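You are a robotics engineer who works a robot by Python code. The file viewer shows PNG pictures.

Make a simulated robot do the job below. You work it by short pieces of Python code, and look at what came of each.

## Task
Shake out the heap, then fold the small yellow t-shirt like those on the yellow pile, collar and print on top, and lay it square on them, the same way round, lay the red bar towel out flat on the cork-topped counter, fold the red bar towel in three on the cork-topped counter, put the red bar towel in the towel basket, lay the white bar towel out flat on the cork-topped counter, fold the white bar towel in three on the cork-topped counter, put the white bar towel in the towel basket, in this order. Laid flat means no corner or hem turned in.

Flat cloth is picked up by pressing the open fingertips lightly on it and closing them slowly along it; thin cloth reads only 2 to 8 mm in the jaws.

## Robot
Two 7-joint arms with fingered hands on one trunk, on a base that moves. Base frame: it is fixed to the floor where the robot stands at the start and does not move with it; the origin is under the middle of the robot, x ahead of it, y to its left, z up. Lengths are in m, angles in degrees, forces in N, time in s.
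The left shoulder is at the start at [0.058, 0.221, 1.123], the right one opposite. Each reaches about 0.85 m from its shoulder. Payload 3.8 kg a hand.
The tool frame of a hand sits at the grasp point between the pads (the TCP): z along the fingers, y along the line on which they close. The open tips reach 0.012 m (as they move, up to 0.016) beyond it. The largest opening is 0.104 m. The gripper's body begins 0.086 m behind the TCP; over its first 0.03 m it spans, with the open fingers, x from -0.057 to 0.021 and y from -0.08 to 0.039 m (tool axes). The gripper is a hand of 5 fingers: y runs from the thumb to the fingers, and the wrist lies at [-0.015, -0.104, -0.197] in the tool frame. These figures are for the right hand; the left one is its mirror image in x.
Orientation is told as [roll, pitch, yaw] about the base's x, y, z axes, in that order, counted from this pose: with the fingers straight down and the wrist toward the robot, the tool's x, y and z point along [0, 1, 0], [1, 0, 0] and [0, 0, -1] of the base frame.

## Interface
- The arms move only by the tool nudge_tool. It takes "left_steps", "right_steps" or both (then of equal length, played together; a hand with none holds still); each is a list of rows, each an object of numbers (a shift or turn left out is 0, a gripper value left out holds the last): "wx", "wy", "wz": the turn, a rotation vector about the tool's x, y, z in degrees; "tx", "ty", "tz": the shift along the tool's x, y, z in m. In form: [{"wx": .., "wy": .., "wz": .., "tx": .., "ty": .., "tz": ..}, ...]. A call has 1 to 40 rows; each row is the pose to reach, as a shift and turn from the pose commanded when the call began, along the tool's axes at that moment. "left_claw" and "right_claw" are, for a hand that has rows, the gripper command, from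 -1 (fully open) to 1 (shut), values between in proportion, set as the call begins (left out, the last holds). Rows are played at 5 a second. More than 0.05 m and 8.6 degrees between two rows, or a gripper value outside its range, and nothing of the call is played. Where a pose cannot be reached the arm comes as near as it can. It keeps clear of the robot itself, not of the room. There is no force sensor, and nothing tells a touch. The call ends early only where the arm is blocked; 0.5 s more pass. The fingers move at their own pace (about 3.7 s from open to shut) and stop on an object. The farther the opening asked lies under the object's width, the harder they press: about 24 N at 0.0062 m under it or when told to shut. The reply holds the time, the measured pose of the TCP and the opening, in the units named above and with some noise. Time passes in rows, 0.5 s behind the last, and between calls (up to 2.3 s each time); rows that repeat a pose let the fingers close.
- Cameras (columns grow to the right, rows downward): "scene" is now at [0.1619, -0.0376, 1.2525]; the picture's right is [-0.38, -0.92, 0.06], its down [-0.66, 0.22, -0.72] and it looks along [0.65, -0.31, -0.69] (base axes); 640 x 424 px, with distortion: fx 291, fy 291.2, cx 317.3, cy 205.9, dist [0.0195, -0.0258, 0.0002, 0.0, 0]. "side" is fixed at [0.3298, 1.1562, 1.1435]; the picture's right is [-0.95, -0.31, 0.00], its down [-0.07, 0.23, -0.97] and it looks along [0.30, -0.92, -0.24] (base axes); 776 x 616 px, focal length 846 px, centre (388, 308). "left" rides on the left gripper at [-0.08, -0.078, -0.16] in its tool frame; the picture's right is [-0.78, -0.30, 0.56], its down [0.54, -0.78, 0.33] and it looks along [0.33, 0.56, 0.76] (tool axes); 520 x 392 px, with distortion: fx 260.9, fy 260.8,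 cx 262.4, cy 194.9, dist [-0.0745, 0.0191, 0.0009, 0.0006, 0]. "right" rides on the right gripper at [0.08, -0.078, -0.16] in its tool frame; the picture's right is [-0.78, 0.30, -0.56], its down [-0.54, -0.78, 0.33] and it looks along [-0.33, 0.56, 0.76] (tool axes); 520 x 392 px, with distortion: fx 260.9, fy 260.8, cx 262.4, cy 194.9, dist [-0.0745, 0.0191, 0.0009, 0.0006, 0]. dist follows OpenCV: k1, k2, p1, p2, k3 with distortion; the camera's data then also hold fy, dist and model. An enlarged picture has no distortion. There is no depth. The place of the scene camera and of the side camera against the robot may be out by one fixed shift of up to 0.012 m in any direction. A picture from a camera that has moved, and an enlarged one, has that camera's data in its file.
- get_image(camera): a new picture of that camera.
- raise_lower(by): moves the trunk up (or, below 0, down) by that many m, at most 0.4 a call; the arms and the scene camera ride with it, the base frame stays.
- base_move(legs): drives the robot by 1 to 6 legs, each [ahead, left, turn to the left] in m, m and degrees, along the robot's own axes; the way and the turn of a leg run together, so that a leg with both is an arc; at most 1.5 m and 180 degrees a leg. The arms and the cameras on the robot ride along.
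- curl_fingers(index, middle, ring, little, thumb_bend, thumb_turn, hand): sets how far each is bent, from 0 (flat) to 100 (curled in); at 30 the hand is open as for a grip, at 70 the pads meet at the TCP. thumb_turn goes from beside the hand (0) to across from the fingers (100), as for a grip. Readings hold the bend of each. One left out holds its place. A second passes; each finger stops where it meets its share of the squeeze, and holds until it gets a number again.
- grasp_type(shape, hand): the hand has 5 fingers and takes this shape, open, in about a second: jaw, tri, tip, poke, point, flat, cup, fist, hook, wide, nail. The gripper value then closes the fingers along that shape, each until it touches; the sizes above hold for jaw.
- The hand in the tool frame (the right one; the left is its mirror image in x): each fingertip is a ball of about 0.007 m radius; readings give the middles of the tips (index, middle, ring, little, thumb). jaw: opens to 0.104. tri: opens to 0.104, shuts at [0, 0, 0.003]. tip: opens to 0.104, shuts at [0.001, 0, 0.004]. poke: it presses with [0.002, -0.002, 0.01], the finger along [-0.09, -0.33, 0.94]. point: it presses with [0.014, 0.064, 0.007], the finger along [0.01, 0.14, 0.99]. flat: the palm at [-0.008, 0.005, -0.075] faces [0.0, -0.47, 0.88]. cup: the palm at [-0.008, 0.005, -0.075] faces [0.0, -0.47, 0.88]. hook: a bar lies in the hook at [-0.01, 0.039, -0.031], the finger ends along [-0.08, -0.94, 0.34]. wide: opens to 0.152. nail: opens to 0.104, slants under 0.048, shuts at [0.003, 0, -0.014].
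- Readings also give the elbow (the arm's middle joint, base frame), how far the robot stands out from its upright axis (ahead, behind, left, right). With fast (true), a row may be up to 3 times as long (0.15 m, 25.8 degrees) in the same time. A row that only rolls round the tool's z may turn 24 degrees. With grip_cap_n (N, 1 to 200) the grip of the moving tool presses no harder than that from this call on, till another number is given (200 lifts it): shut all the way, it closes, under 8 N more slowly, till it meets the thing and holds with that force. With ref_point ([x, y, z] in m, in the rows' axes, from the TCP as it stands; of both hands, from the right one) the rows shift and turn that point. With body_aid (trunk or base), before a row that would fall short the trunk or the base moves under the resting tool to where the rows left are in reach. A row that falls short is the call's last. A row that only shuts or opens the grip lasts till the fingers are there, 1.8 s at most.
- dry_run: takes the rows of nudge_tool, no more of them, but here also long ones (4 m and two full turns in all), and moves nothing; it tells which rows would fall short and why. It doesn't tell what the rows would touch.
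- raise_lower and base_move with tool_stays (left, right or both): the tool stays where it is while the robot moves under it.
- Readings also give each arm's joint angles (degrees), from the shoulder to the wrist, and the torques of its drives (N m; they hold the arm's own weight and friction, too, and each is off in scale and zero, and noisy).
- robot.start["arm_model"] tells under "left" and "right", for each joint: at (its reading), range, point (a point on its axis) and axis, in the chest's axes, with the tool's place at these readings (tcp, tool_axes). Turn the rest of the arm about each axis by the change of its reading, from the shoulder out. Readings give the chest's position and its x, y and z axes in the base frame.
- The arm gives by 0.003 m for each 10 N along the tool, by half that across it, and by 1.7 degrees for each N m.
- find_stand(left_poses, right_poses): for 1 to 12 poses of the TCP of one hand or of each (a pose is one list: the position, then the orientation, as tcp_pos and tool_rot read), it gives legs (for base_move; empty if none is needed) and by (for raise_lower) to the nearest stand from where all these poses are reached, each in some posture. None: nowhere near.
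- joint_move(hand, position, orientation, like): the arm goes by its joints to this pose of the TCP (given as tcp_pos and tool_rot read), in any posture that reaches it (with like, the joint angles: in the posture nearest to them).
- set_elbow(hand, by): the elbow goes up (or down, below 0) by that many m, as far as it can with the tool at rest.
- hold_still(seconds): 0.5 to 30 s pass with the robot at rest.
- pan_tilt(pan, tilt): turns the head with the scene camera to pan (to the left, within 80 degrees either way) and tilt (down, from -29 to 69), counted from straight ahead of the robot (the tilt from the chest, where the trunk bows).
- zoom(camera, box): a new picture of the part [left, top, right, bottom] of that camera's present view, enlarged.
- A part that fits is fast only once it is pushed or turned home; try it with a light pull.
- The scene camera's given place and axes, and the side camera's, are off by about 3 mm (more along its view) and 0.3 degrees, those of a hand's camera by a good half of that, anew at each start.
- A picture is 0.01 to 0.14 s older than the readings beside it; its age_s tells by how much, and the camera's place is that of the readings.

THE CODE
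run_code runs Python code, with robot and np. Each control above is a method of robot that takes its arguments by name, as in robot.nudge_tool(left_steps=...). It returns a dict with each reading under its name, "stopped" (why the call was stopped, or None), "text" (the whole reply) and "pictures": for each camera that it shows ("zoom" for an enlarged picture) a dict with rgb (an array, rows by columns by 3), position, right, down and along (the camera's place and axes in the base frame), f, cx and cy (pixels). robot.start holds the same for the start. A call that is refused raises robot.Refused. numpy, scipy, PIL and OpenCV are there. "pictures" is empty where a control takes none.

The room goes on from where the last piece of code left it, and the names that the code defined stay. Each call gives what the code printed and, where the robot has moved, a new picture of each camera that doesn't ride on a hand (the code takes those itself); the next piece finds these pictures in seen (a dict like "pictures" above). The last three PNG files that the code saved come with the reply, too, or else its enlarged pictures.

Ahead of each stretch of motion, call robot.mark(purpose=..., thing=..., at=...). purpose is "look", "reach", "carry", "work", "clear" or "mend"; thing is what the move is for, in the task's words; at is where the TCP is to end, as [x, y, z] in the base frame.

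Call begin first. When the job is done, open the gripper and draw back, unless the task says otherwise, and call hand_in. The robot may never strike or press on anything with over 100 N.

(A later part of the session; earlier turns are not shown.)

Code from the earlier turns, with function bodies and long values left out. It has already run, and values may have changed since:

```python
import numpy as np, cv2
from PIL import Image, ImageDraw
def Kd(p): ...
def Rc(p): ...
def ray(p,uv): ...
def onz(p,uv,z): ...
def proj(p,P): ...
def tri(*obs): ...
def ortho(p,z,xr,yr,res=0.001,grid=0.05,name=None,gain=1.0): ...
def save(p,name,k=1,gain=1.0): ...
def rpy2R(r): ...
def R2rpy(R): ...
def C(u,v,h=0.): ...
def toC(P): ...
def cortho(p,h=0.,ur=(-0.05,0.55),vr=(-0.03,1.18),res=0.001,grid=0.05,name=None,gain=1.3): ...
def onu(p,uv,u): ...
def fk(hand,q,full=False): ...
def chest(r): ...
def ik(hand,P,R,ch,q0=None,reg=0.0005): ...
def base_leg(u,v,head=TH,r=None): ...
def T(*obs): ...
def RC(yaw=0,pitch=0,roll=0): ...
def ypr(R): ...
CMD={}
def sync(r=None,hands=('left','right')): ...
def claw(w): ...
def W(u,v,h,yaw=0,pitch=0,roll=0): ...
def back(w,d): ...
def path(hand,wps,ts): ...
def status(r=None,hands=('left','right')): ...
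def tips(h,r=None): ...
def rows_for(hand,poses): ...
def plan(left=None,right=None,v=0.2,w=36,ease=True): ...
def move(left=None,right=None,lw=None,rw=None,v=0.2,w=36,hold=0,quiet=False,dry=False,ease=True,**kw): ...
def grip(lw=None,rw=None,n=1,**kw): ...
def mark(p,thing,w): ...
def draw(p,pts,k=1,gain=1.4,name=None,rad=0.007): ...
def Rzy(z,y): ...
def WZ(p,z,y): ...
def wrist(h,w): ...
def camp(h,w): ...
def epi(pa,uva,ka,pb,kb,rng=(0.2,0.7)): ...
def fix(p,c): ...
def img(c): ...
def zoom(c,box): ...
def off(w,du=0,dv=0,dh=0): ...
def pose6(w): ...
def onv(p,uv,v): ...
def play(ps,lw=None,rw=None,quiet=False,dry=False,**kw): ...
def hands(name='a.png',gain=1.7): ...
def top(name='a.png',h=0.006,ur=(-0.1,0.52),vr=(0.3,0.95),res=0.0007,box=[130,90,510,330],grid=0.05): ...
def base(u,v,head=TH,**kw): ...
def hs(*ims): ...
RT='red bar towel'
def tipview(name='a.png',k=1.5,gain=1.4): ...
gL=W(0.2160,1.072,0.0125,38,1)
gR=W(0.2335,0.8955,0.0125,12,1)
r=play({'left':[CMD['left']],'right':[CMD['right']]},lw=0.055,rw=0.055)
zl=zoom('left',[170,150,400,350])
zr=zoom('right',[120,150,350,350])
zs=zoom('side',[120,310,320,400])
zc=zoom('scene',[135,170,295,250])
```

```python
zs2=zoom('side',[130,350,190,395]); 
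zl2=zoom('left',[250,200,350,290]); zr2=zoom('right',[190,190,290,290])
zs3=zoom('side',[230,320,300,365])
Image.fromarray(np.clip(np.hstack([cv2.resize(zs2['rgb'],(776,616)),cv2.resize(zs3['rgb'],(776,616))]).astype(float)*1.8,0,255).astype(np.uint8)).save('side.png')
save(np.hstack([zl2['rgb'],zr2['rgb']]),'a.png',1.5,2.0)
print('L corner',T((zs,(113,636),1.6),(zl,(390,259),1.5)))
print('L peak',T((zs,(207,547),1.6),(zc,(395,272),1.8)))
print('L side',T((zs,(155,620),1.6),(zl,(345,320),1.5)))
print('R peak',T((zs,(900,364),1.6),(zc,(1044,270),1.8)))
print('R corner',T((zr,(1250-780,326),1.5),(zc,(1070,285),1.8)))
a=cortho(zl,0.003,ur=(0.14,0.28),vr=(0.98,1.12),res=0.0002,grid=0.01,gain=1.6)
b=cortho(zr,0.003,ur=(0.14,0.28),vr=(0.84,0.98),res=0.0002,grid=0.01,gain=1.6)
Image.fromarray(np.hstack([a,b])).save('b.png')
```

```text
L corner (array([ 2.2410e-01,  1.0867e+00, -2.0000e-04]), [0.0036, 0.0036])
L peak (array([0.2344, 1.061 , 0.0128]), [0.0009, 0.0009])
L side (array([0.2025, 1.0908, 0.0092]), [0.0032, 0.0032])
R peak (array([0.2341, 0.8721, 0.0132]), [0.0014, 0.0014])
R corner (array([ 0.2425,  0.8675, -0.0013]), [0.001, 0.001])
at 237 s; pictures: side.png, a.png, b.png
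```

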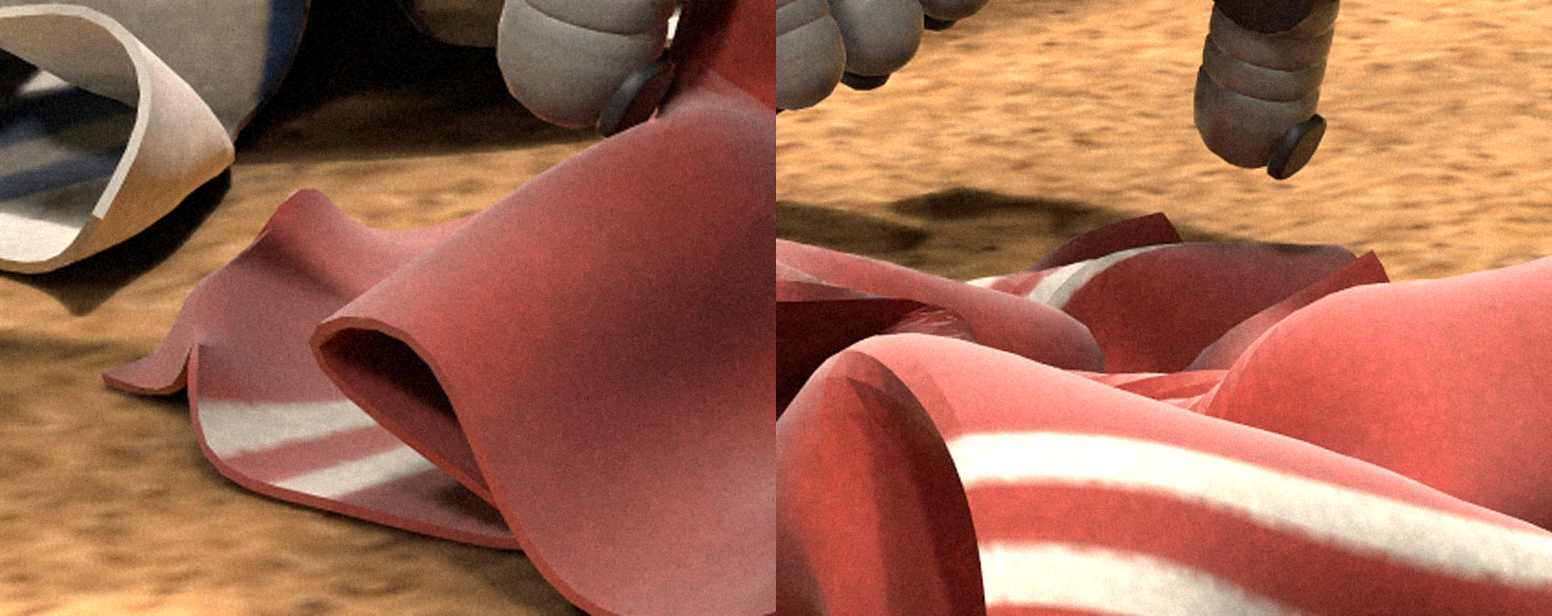

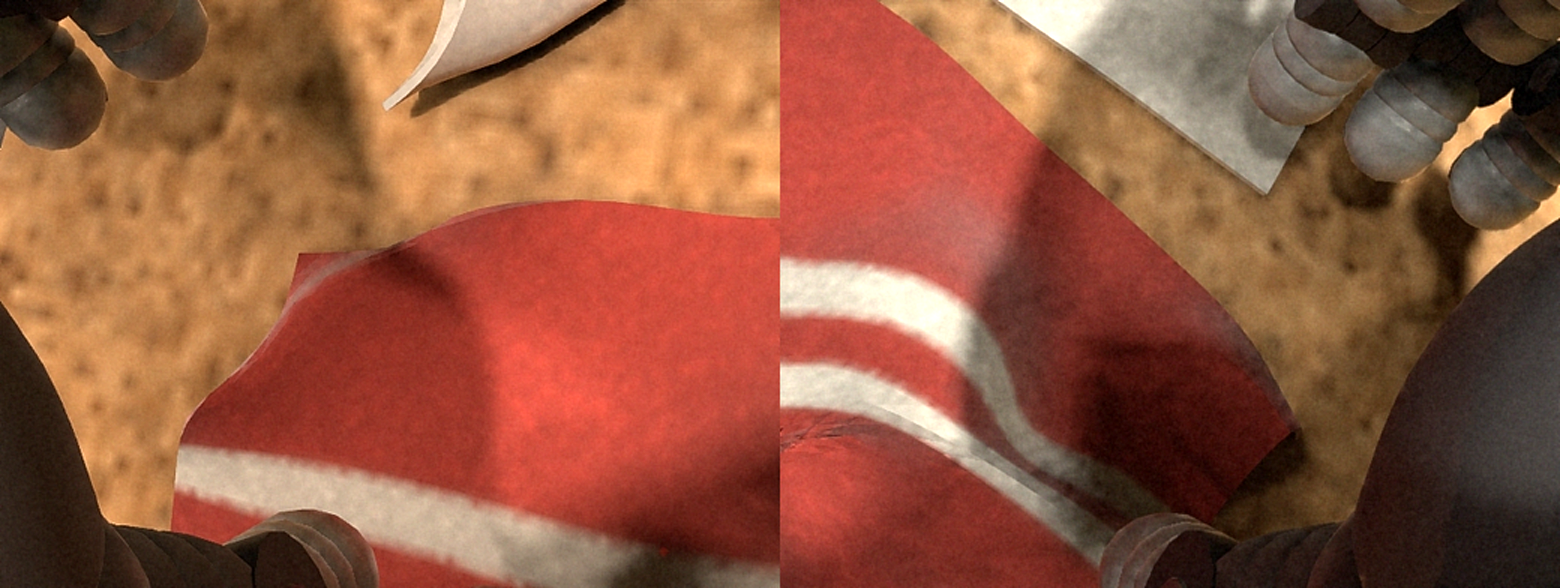

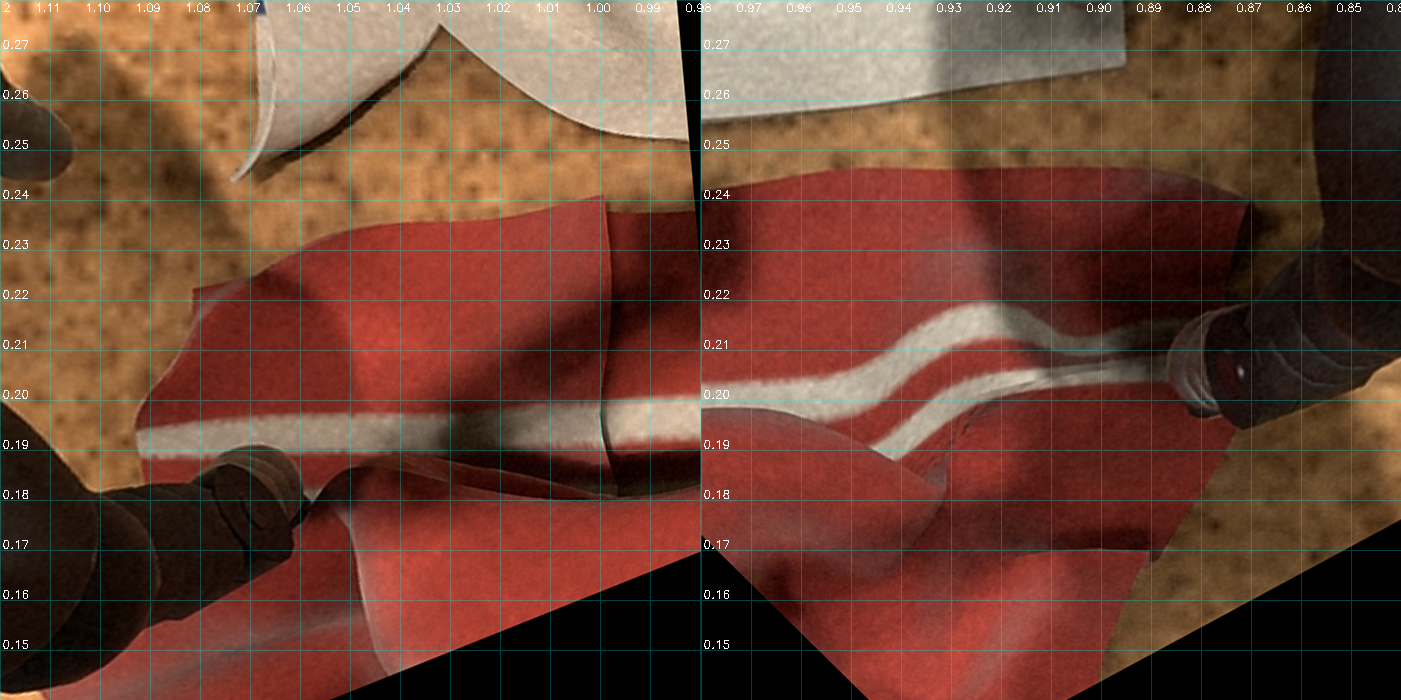

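```python
gL=W(0.2055,1.072,0.0115,-4,1); gR=W(0.2245,0.8985,0.0115,22,1)
aL=W(0.211,1.074,0.034,4,1); aR=W(0.226,0.898,0.034,21,1)
print(camp('left',gL),camp('right',gR))
d=move(left=[aL,gL],right=[aR,gR],v=0.05,dry=True); print(d['text'][:200])
assert 'every row' in d['text']
mark('mend',RT,gR)
r=move(left=[aL,gL],right=[aR,gR],lw=0.040,rw=0.044,v=0.04)
print(tips('left'),tips('right'))
tipview('a.png')
save(zoom('side',[100,290,320,400]),'side.png',1.6,1.6)
```

```text
[0.1193 0.9978 0.1701] [0.1196 0.9424 0.1701]
dry 9 rows: every row is in reach
left 
every row is in reach
left fingertips at the last pose, as now bent (base frame): [[0.949, 0.254, 0.809], [0.956, 0.27, 0.809], [0.964, 0.285, 0.813], [0.972, 0.297, 0.825], [0.889, 0.291, 0.809]]
rig
t 239.5
left tcp [0.2073 1.0736 0.0139] ypr [-4.2  0.9  0.1] err [2.3 0.8 2.4] open 0.0393 elb [-0.17  1.27  0.26] q [72, 66, -75, 103, 51, -52, 43]
right tcp [0.2249 0.9007 0.0131] ypr [22.1  1.  -0.1] err [1.2 1.8 1.6] open 0.0442 elb [-0.06  0.58  0.17] q [65, 3, -62, 74, 26, -70, 38]
[[0.2331 1.0655 0.0106]
 [0.2343 1.0828 0.0105]
 [0.2369 1.0994 0.0135]
 [0.2396 1.1148 0.0262]
 [0.1801 1.0755 0.0111]] [[0.2502 0.917  0.0092]
 [0.2562 0.9012 0.0097]
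 [0.2627 0.8858 0.0138]
 [0.2702 0.8722 0.0255]
 [0.1981 0.8896 0.0101]]
at 239 s; pictures: scene, side, a.png, side.png
```

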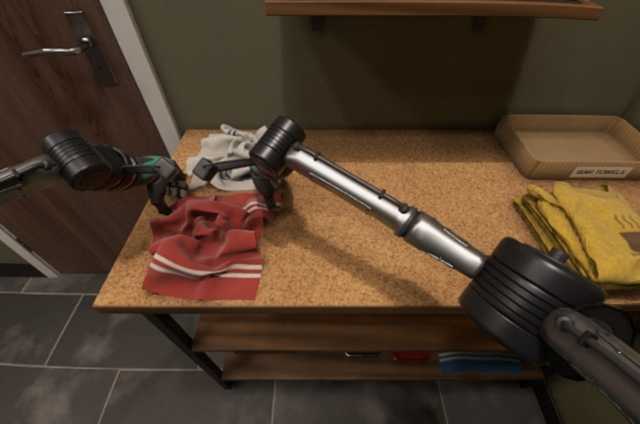

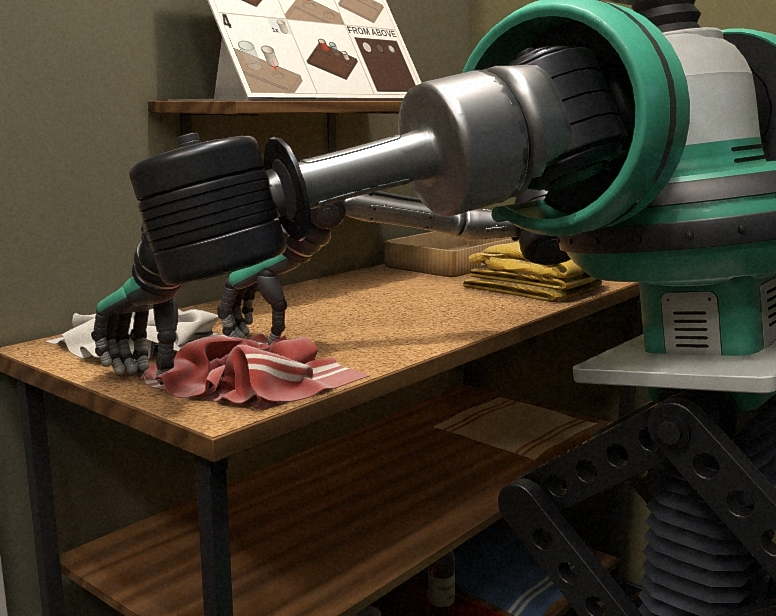

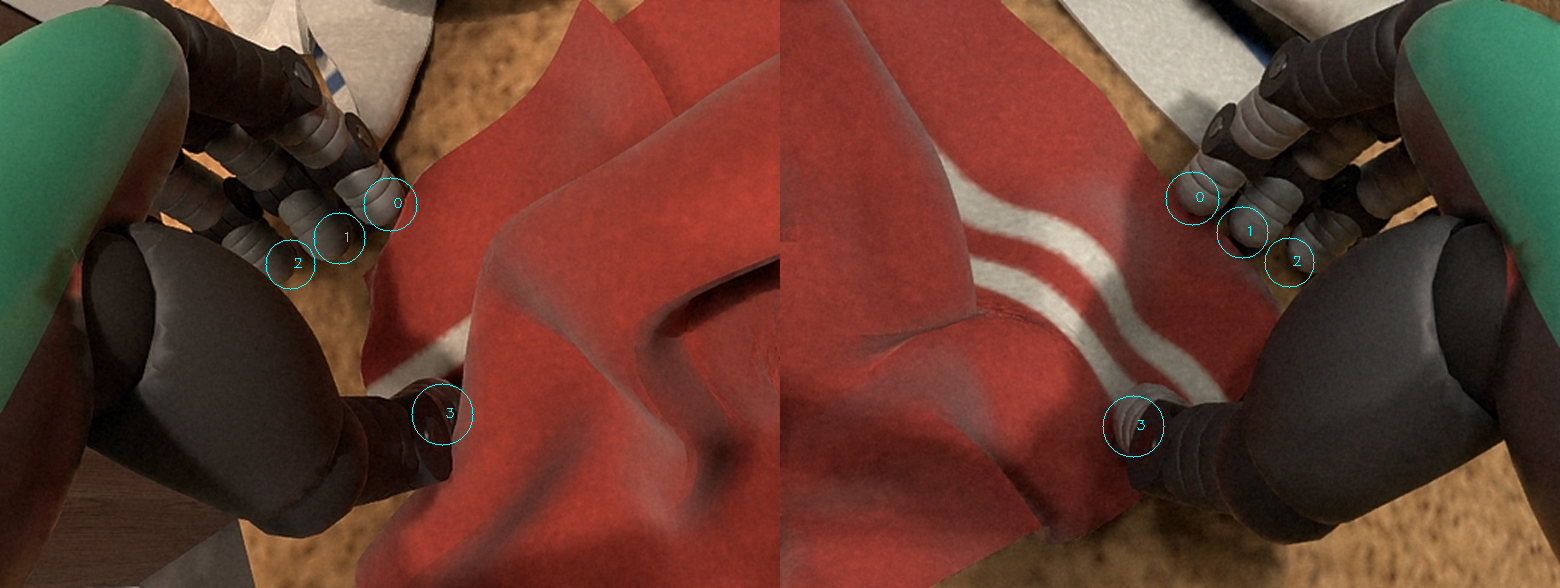

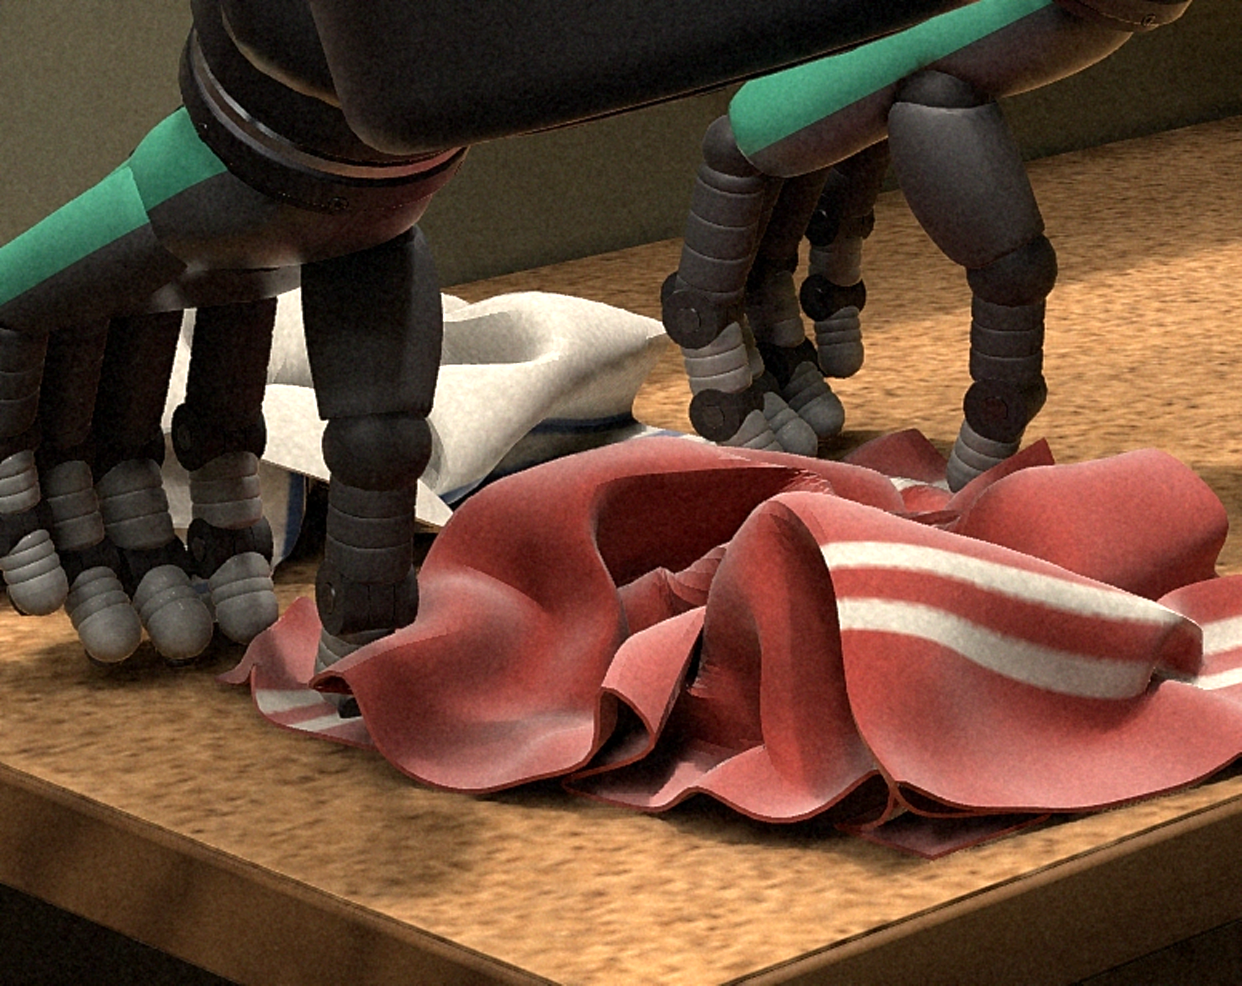

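```python
r=play({'left':[gL]*3,'right':[gR]*3},lw=0.010,rw=0.010)
print(tips('left'),tips('right'))
save(np.hstack([zoom('left',[200,180,340,300])['rgb'],zoom('right',[180,180,320,300])['rgb']]),'a.png',1.5,2.0)
save(zoom('side',[100,310,200,400]),'side.png',1.2,1.8)
```

```text
t 241.4
left tcp [0.2074 1.0744 0.0132] ypr [-4.1  1.2  0.1] err [2.7 1.5 1.7] open 0.009 elb [-0.17  1.27  0.26] q [71, 66, -75, 103, 51, -52, 44]
right tcp [0.2253 0.9009 0.0131] ypr [22.   1.1 -0.1] err [1.7 1.9 1.6] open 0.0062 elb [-0.06  0.58  0.17] q [65, 3, -62, 74, 26, -70, 38]
[[0.2166 1.0678 0.0101]
 [0.2187 1.0838 0.0095]
 [0.2165 1.1022 0.0125]
 [0.2198 1.1167 0.0262]
 [0.2012 1.0741 0.0123]] [[0.2314 0.9101 0.0104]
 [0.2389 0.8946 0.0101]
 [0.2406 0.877  0.0126]
 [0.2477 0.8633 0.0259]
 [0.2181 0.8992 0.0108]]
at 242 s; pictures: scene, side, a.png, side.png
```

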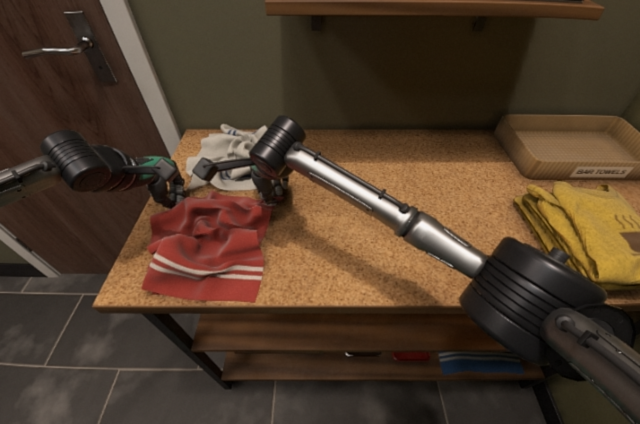

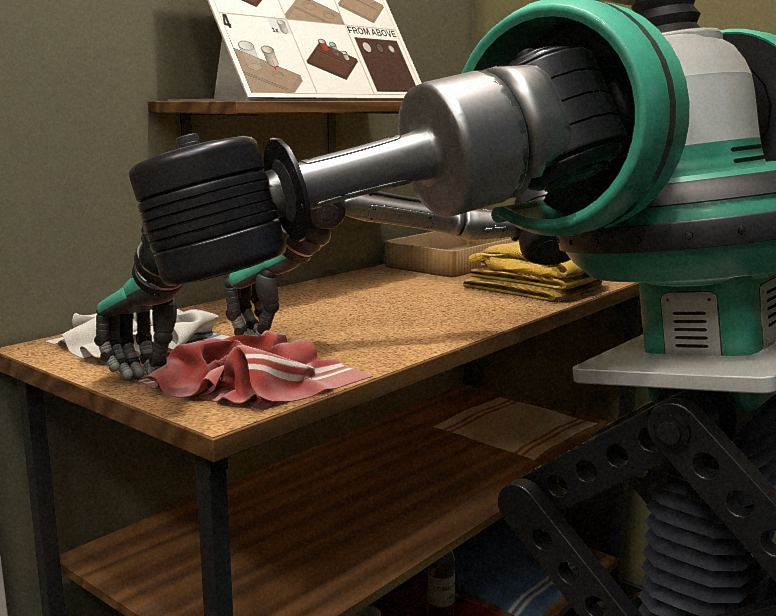

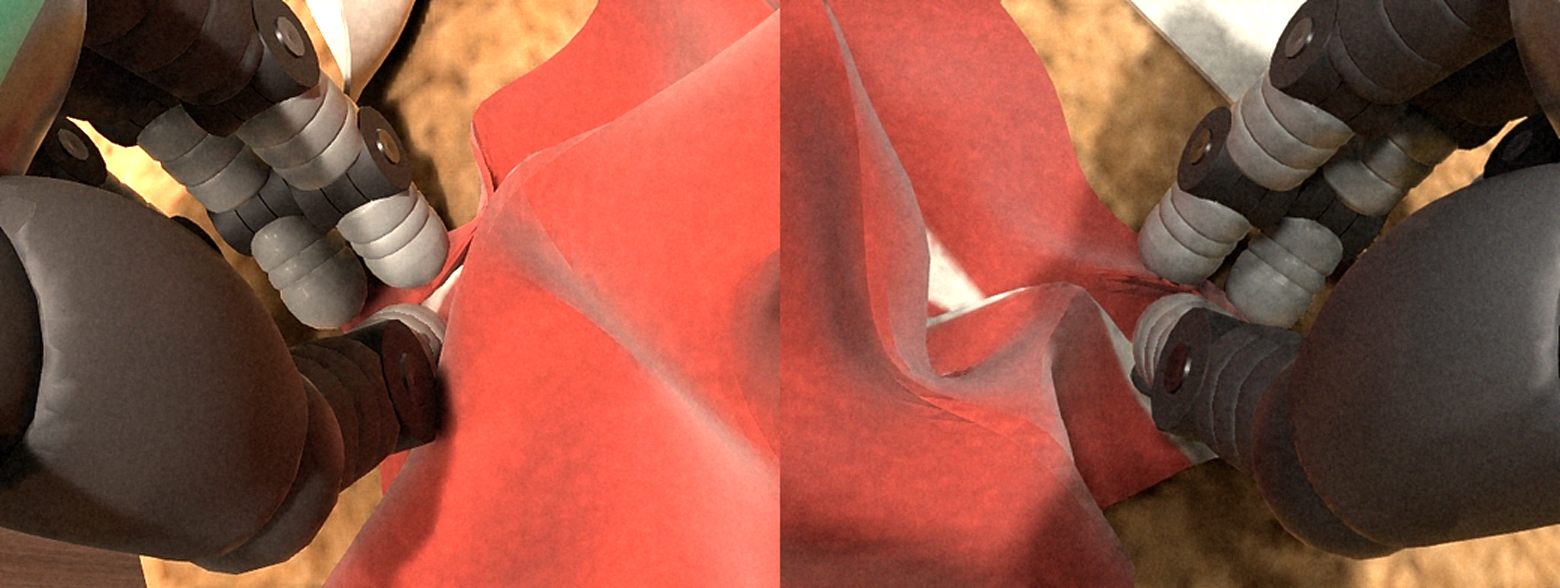

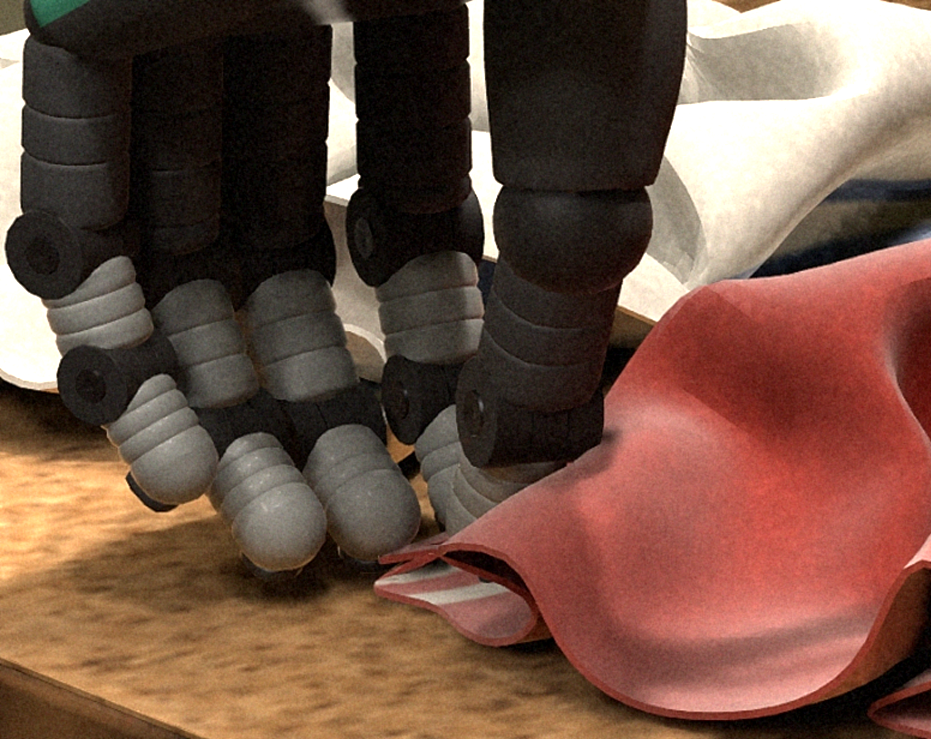

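```python
upL=off(gL,-0.003,0,0.03); upR=off(gR,-0.003,0,0.03)
r=play({'left':[gL]*4+[off(gL,0,0,0.008),off(gL,-0.001,0,0.018),upL],'right':[gR]*4+[off(gR,0,0,0.008),off(gR,-0.001,0,0.018),upR]},lw=0,rw=0)
print(tips('left'),tips('right'))
save(np.hstack([zoom('left',[180,160,380,330])['rgb'],zoom('right',[140,160,340,330])['rgb']]),'a.png',1.5,1.6)
save(zoom('side',[100,280,320,400]),'side.png',1.5,1.6)
```

```text
t 243.7
left tcp [0.204  1.0743 0.04  ] ypr [-4.1  0.9  0.1] err [ 2.3  1.5 -1.5] open 0.0 elb [-0.18  1.27  0.27] q [73, 67, -73, 106, 54, -55, 42]
right tcp [0.2224 0.9007 0.0407] ypr [22.   1.  -0.1] err [ 1.7  1.7 -0.8] open 0.0 elb [-0.05  0.58  0.17] q [66, 4, -61, 77, 27, -74, 38]
[[0.2056 1.0658 0.0363]
 [0.2078 1.0848 0.035 ]
 [0.2056 1.1022 0.0388]
 [0.2093 1.116  0.0515]
 [0.2097 1.0752 0.0391]] [[0.2228 0.9054 0.039 ]
 [0.2332 0.8915 0.0366]
 [0.2332 0.8741 0.0413]
 [0.2399 0.8621 0.0538]
 [0.2309 0.9008 0.0451]]
at 245 s; pictures: scene, side, a.png, side.png
```

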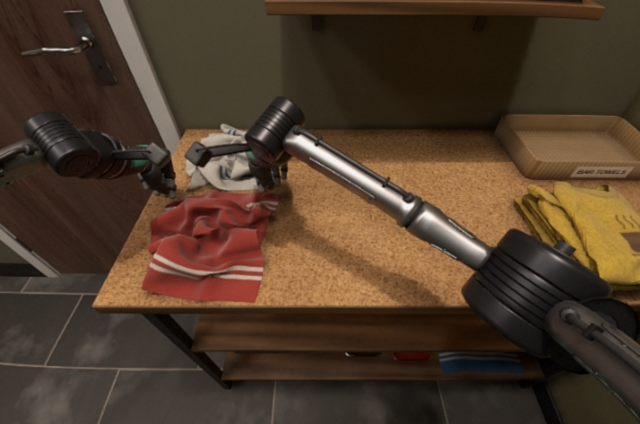

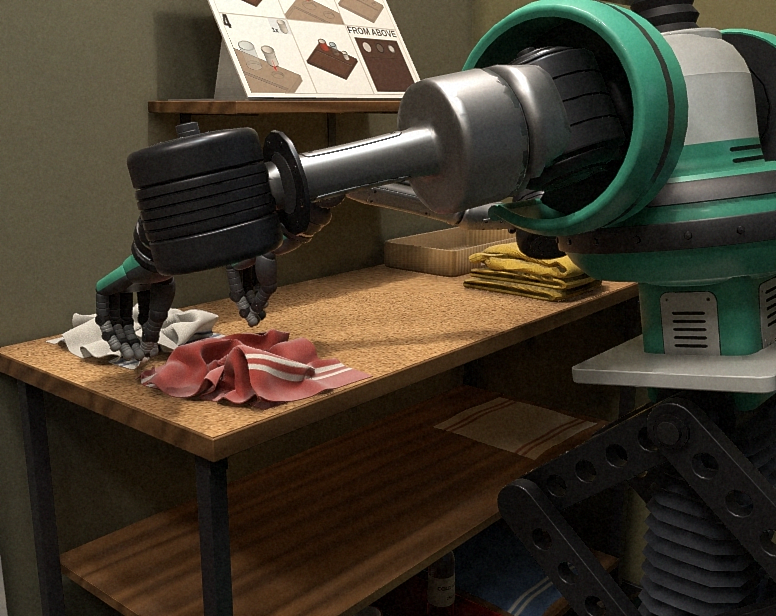

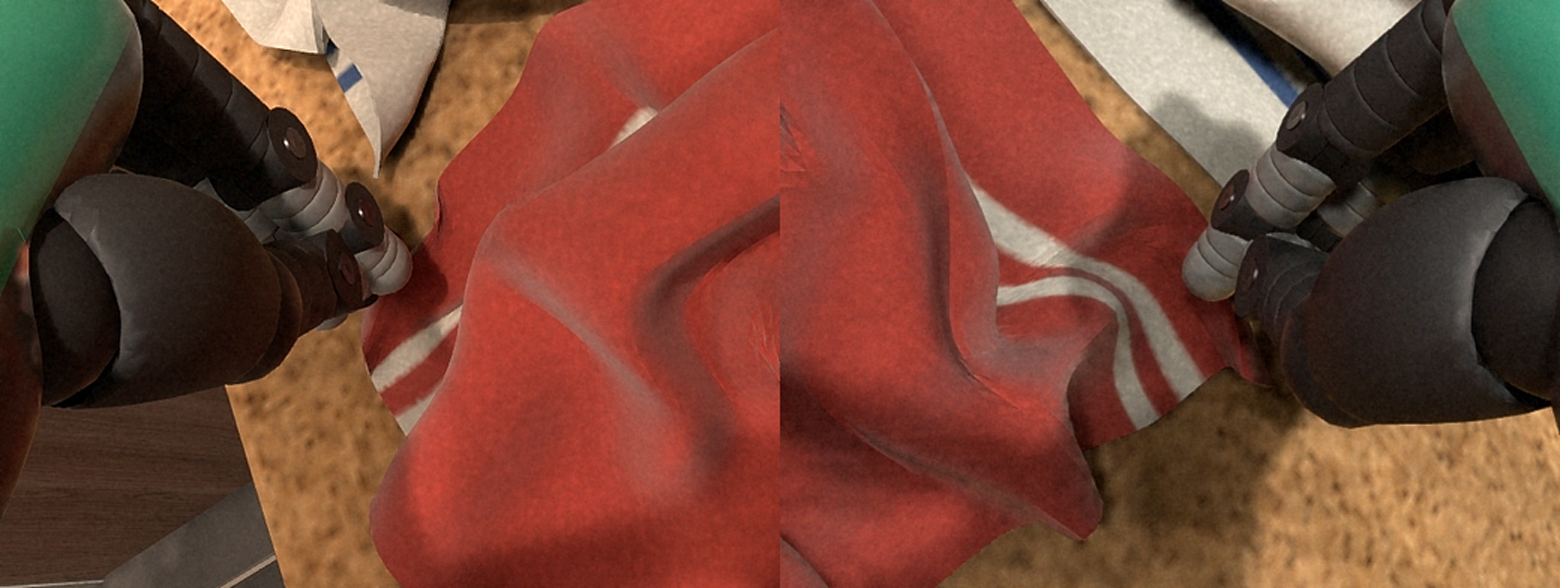

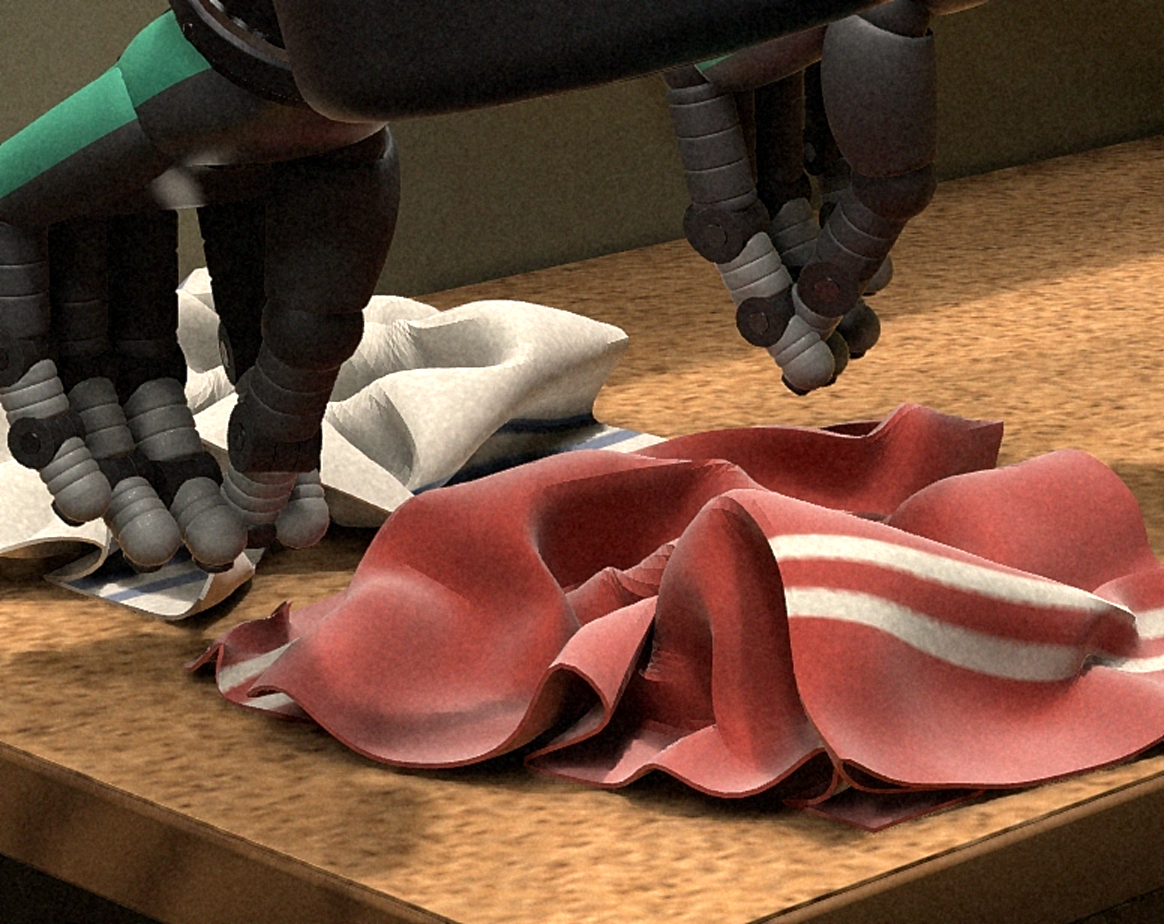

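```python
mark('mend',RT,W(0.025,0.912,0.09,10,25))
pathL=[W(0.195,1.085,0.085,-6,8),W(0.170,1.125,0.115,-12,22)]
pathR=[W(0.210,0.905,0.082,18,8),W(0.160,0.935,0.105,10,22)]
d=move(left=pathL,right=pathR,v=0.15,dry=True); print(d['text'][:200])
assert 'every row' in d['text']
r=move(left=pathL,right=pathR,lw=0.05,rw=0.05,v=0.12)
r=base(-0.50,0.765)
zr=zoom('right',[60,120,380,392]); 
b=cortho(zr,0.002,ur=(-0.06,0.14),vr=(0.84,1.10),res=0.00025,grid=0.01,gain=1.3,name='a.png')
save(zr,'b.png',1.6,1.2)
```

```text
dry 5 rows: every row is in reach
left 
every row is in reach
left fingertips at the last pose, as now bent (base frame): [[0.905, 0.332, 0.913], [0.919, 0.345, 0.913], [0.928, 0.359, 0.916], [0.933, 0.372, 0.929], [0.914, 0.337, 0.919]]
ri
t 247.5
left tcp [0.1715 1.1273 0.1134] ypr [-12.2  21.9   0.1] err [ 2.3  1.6 -1.6] open 0.0471 elb [-0.29  1.31  0.32] q [69, 92, -71, 120, 50, -26, 41]
right tcp [0.1612 0.9372 0.1042] ypr [10.  21.9  0.1] err [ 2.   1.5 -0.8] open 0.049 elb [-0.07  0.58  0.15] q [63, 3, -70, 99, -1, -86, 64]
leg [-0.1351, -0.0273, 0.1] stopped None base [-0.4985  0.7703] -22.9
left tcp [0.0318 1.1008 0.1146] ypr [-12.2  22.    0.1] err [0. 0. 0.] open 0.0471 elb [-0.43  1.28  0.32] q [69, 92, -71, 120, 50, -26, 41]
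right tcp [0.0216 0.9105 0.1055] ypr [10.1 21.9 -0. ] err [0. 0. 0.] open 0.049 elb [-0.21  0.56  0.16] q [63, 3, -70, 99, -1, -86, 64]
at 249 s; pictures: scene, side, a.png, b.png
```

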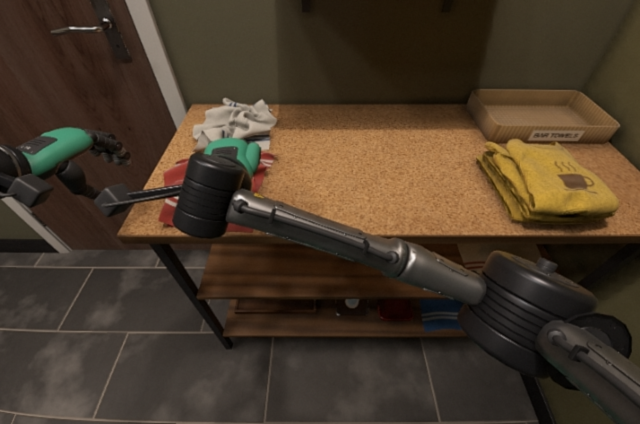

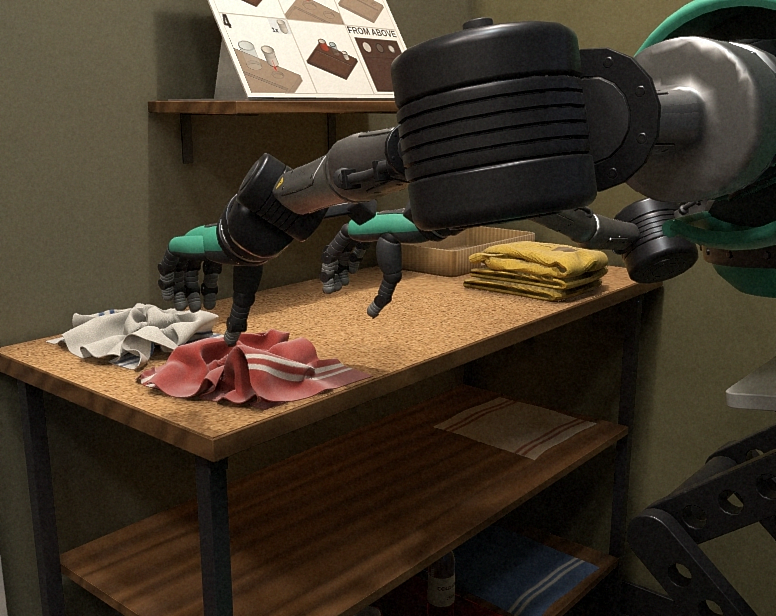

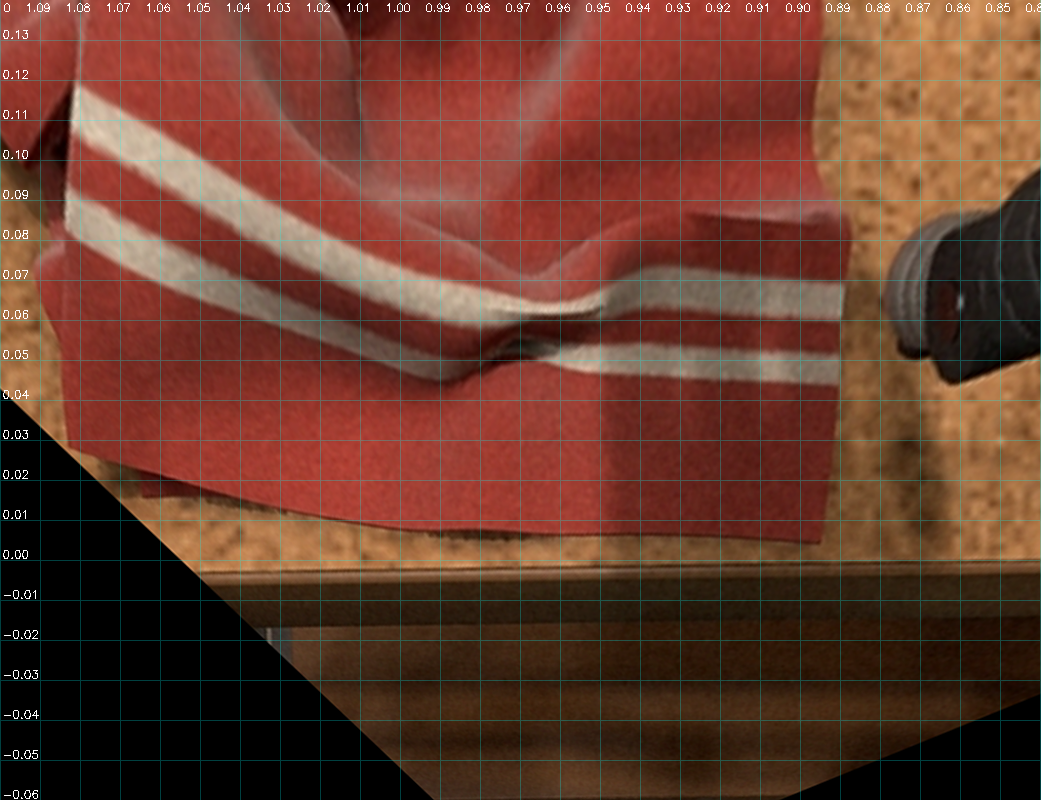

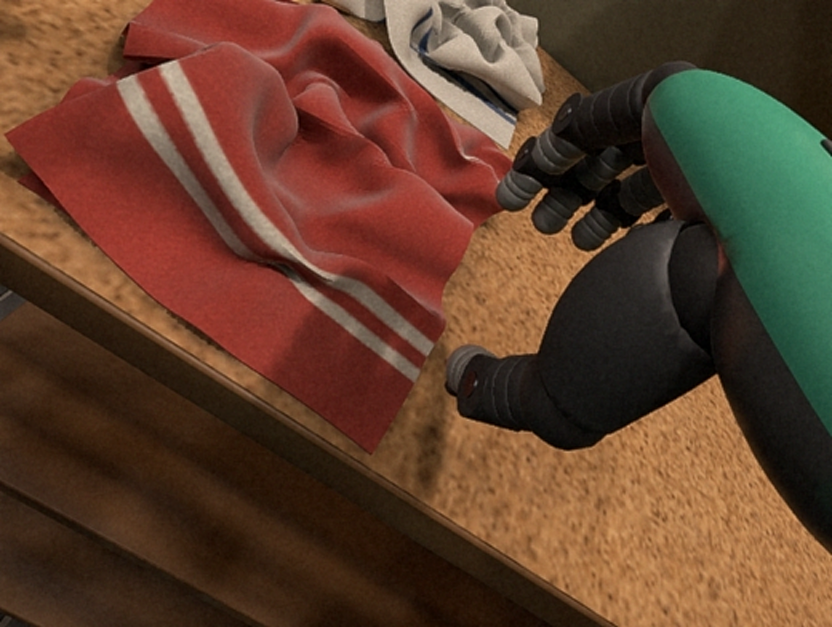

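```python
def edge_seq(v,uf,ut=-0.012,yaw=0,pitch=25,hf=0.009,du=-0.0015,dv=-0.0015,rate=0.032):
    c,s=np.cos(np.radians(pitch)),np.sin(np.radians(pitch)); cy=np.cos(np.radians(yaw))
    d0=(uf-ut)/(c*cy)
    def pose(d,up=0,back=0):
        um=ut+d/2*c*cy; hm=hf-d/2*s
        return W(um-0.0035*s*cy+du-back,v+dv,hm+0.0035*c+up,yaw,pitch)
    seq=[]; t=0
    while True:
        t+=0.2; d=d0-rate*t
        if d<=0.016: break
        seq.append(pose(d))
    seq+= [pose(0.016),pose(0.016,0.001,0.001),pose(0.016,0.002,0.002)]
    return pose(d0),d0-0.0155,seq
g0,op,seqR=edge_seq(0.917,0.042)
print(toC(g0[0]),op,len(seqR),toC(seqR[-1][0]))
pathR=[off(g0,-0.003,0,0.035),g0]
d=move(right=pathR+[seqR[-1]],v=0.08,dry=True); print(d['text'][:200])
assert 'every row' in d['text']
mark('mend',RT,g0)
r=move(right=pathR,rw=op,v=[0.12,0.05])
print(tips('right'))
save(zoom('right',[140,160,340,330]),'a.png',1.5,1.6)
save(zoom('side',[280,300,440,420]),'side.png',1.2,1.6)
```

```text
[ 1.200e-02  9.155e-01 -4.000e-04] 0.044082407623974564 9 [-0.0097  0.9155  0.0108]
dry 10 rows: every row is in reach
right 
every row is in reach
right fingertips at the last pose, as now bent (base frame): [[0.69, 0.208, 0.822], [0.683, 0.192, 0.822], [0.676, 0.177, 0.826], [0.667, 0.164, 0.838], [0.633, 0.226, 0.796]]
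t 251.0
right tcp [0.013  0.9164 0.0011] ypr [-0.2 25.1  0.2] err [1.2 0.5 1.5] open 0.043 elb [-0.24  0.58  0.12] q [55, -1, -79, 87, -17, -85, 80]
[[ 0.0411  0.922   0.0106]
 [ 0.0403  0.9059  0.0087]
 [ 0.0399  0.8888  0.0131]
 [ 0.0367  0.8736  0.0254]
 [-0.0129  0.9163 -0.0142]]
at 251 s; pictures: scene, side, a.png, side.png
```

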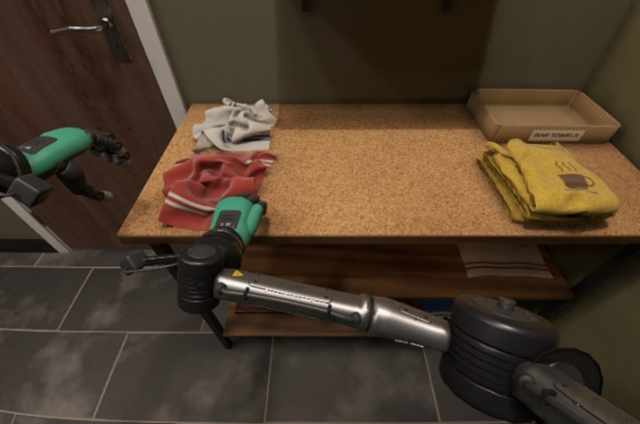

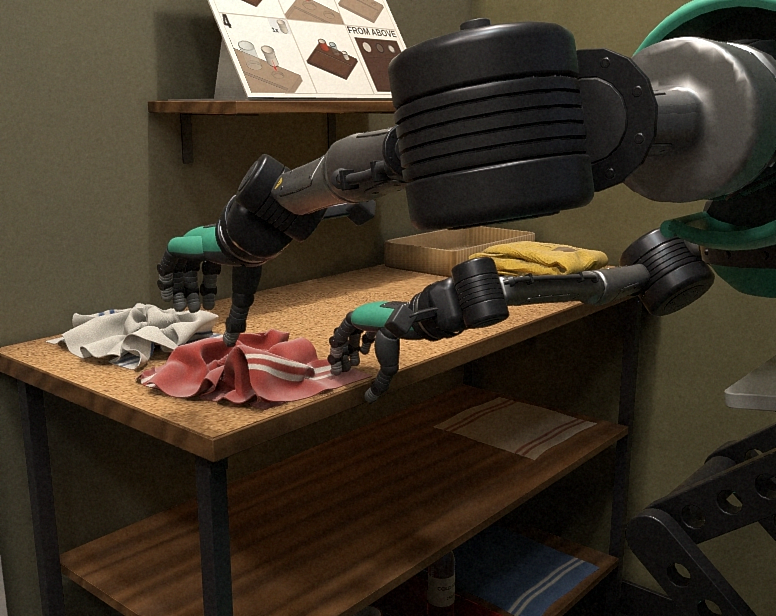

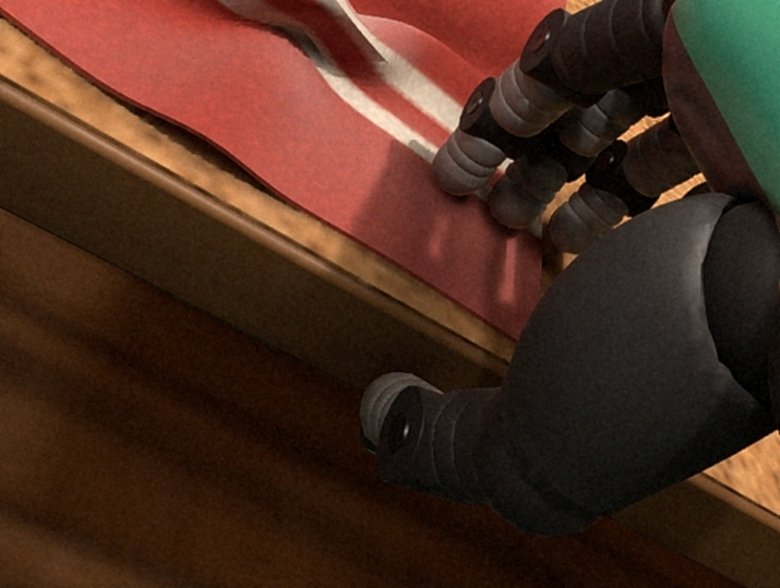

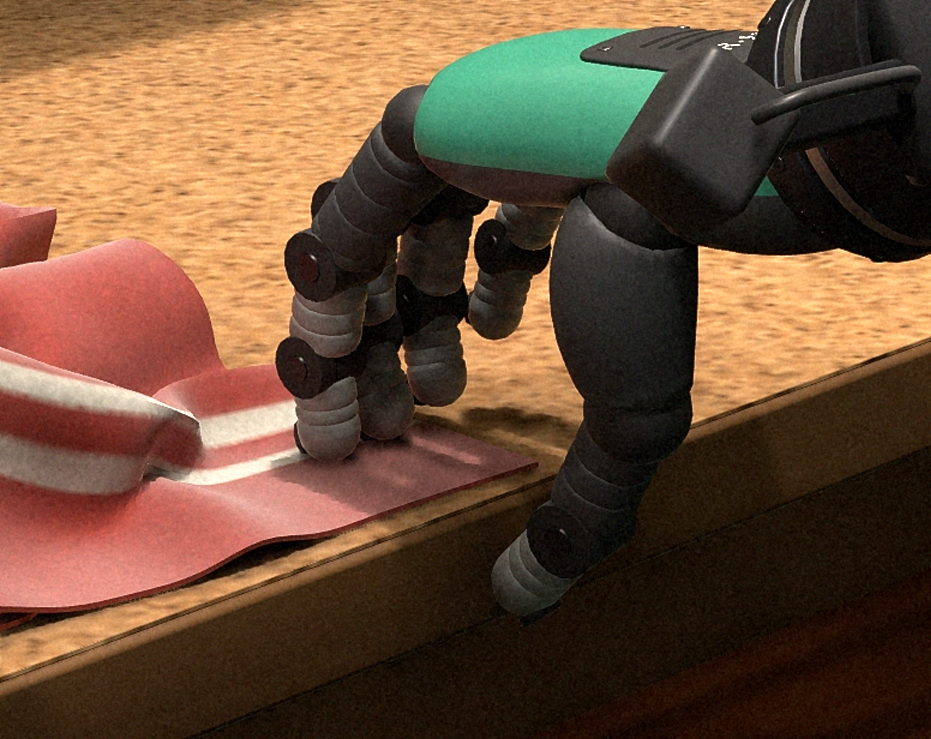

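```python
r=play({'right':seqR},rw=0)
print(tips('right'))
save(zoom('right',[170,180,330,320]),'a.png',1.5,1.6)
save(zoom('side',[280,300,440,420]),'side.png',1.2,1.6)
```

```text
t 253.3
right tcp [-0.0079  0.9159  0.0113] ypr [-0.2 25.   0.2] err [ 1.8 -0.3  0.5] open 0.0 elb [-0.24  0.58  0.12] q [54, 0, -80, 92, -18, -89, 80]
[[ 0.0032  0.9222  0.0117]
 [ 0.0014  0.9047  0.0098]
 [-0.0069  0.8873  0.0105]
 [-0.0113  0.8733  0.0237]
 [-0.0105  0.916   0.0056]]
at 254 s; pictures: scene, side, a.png, side.png
```

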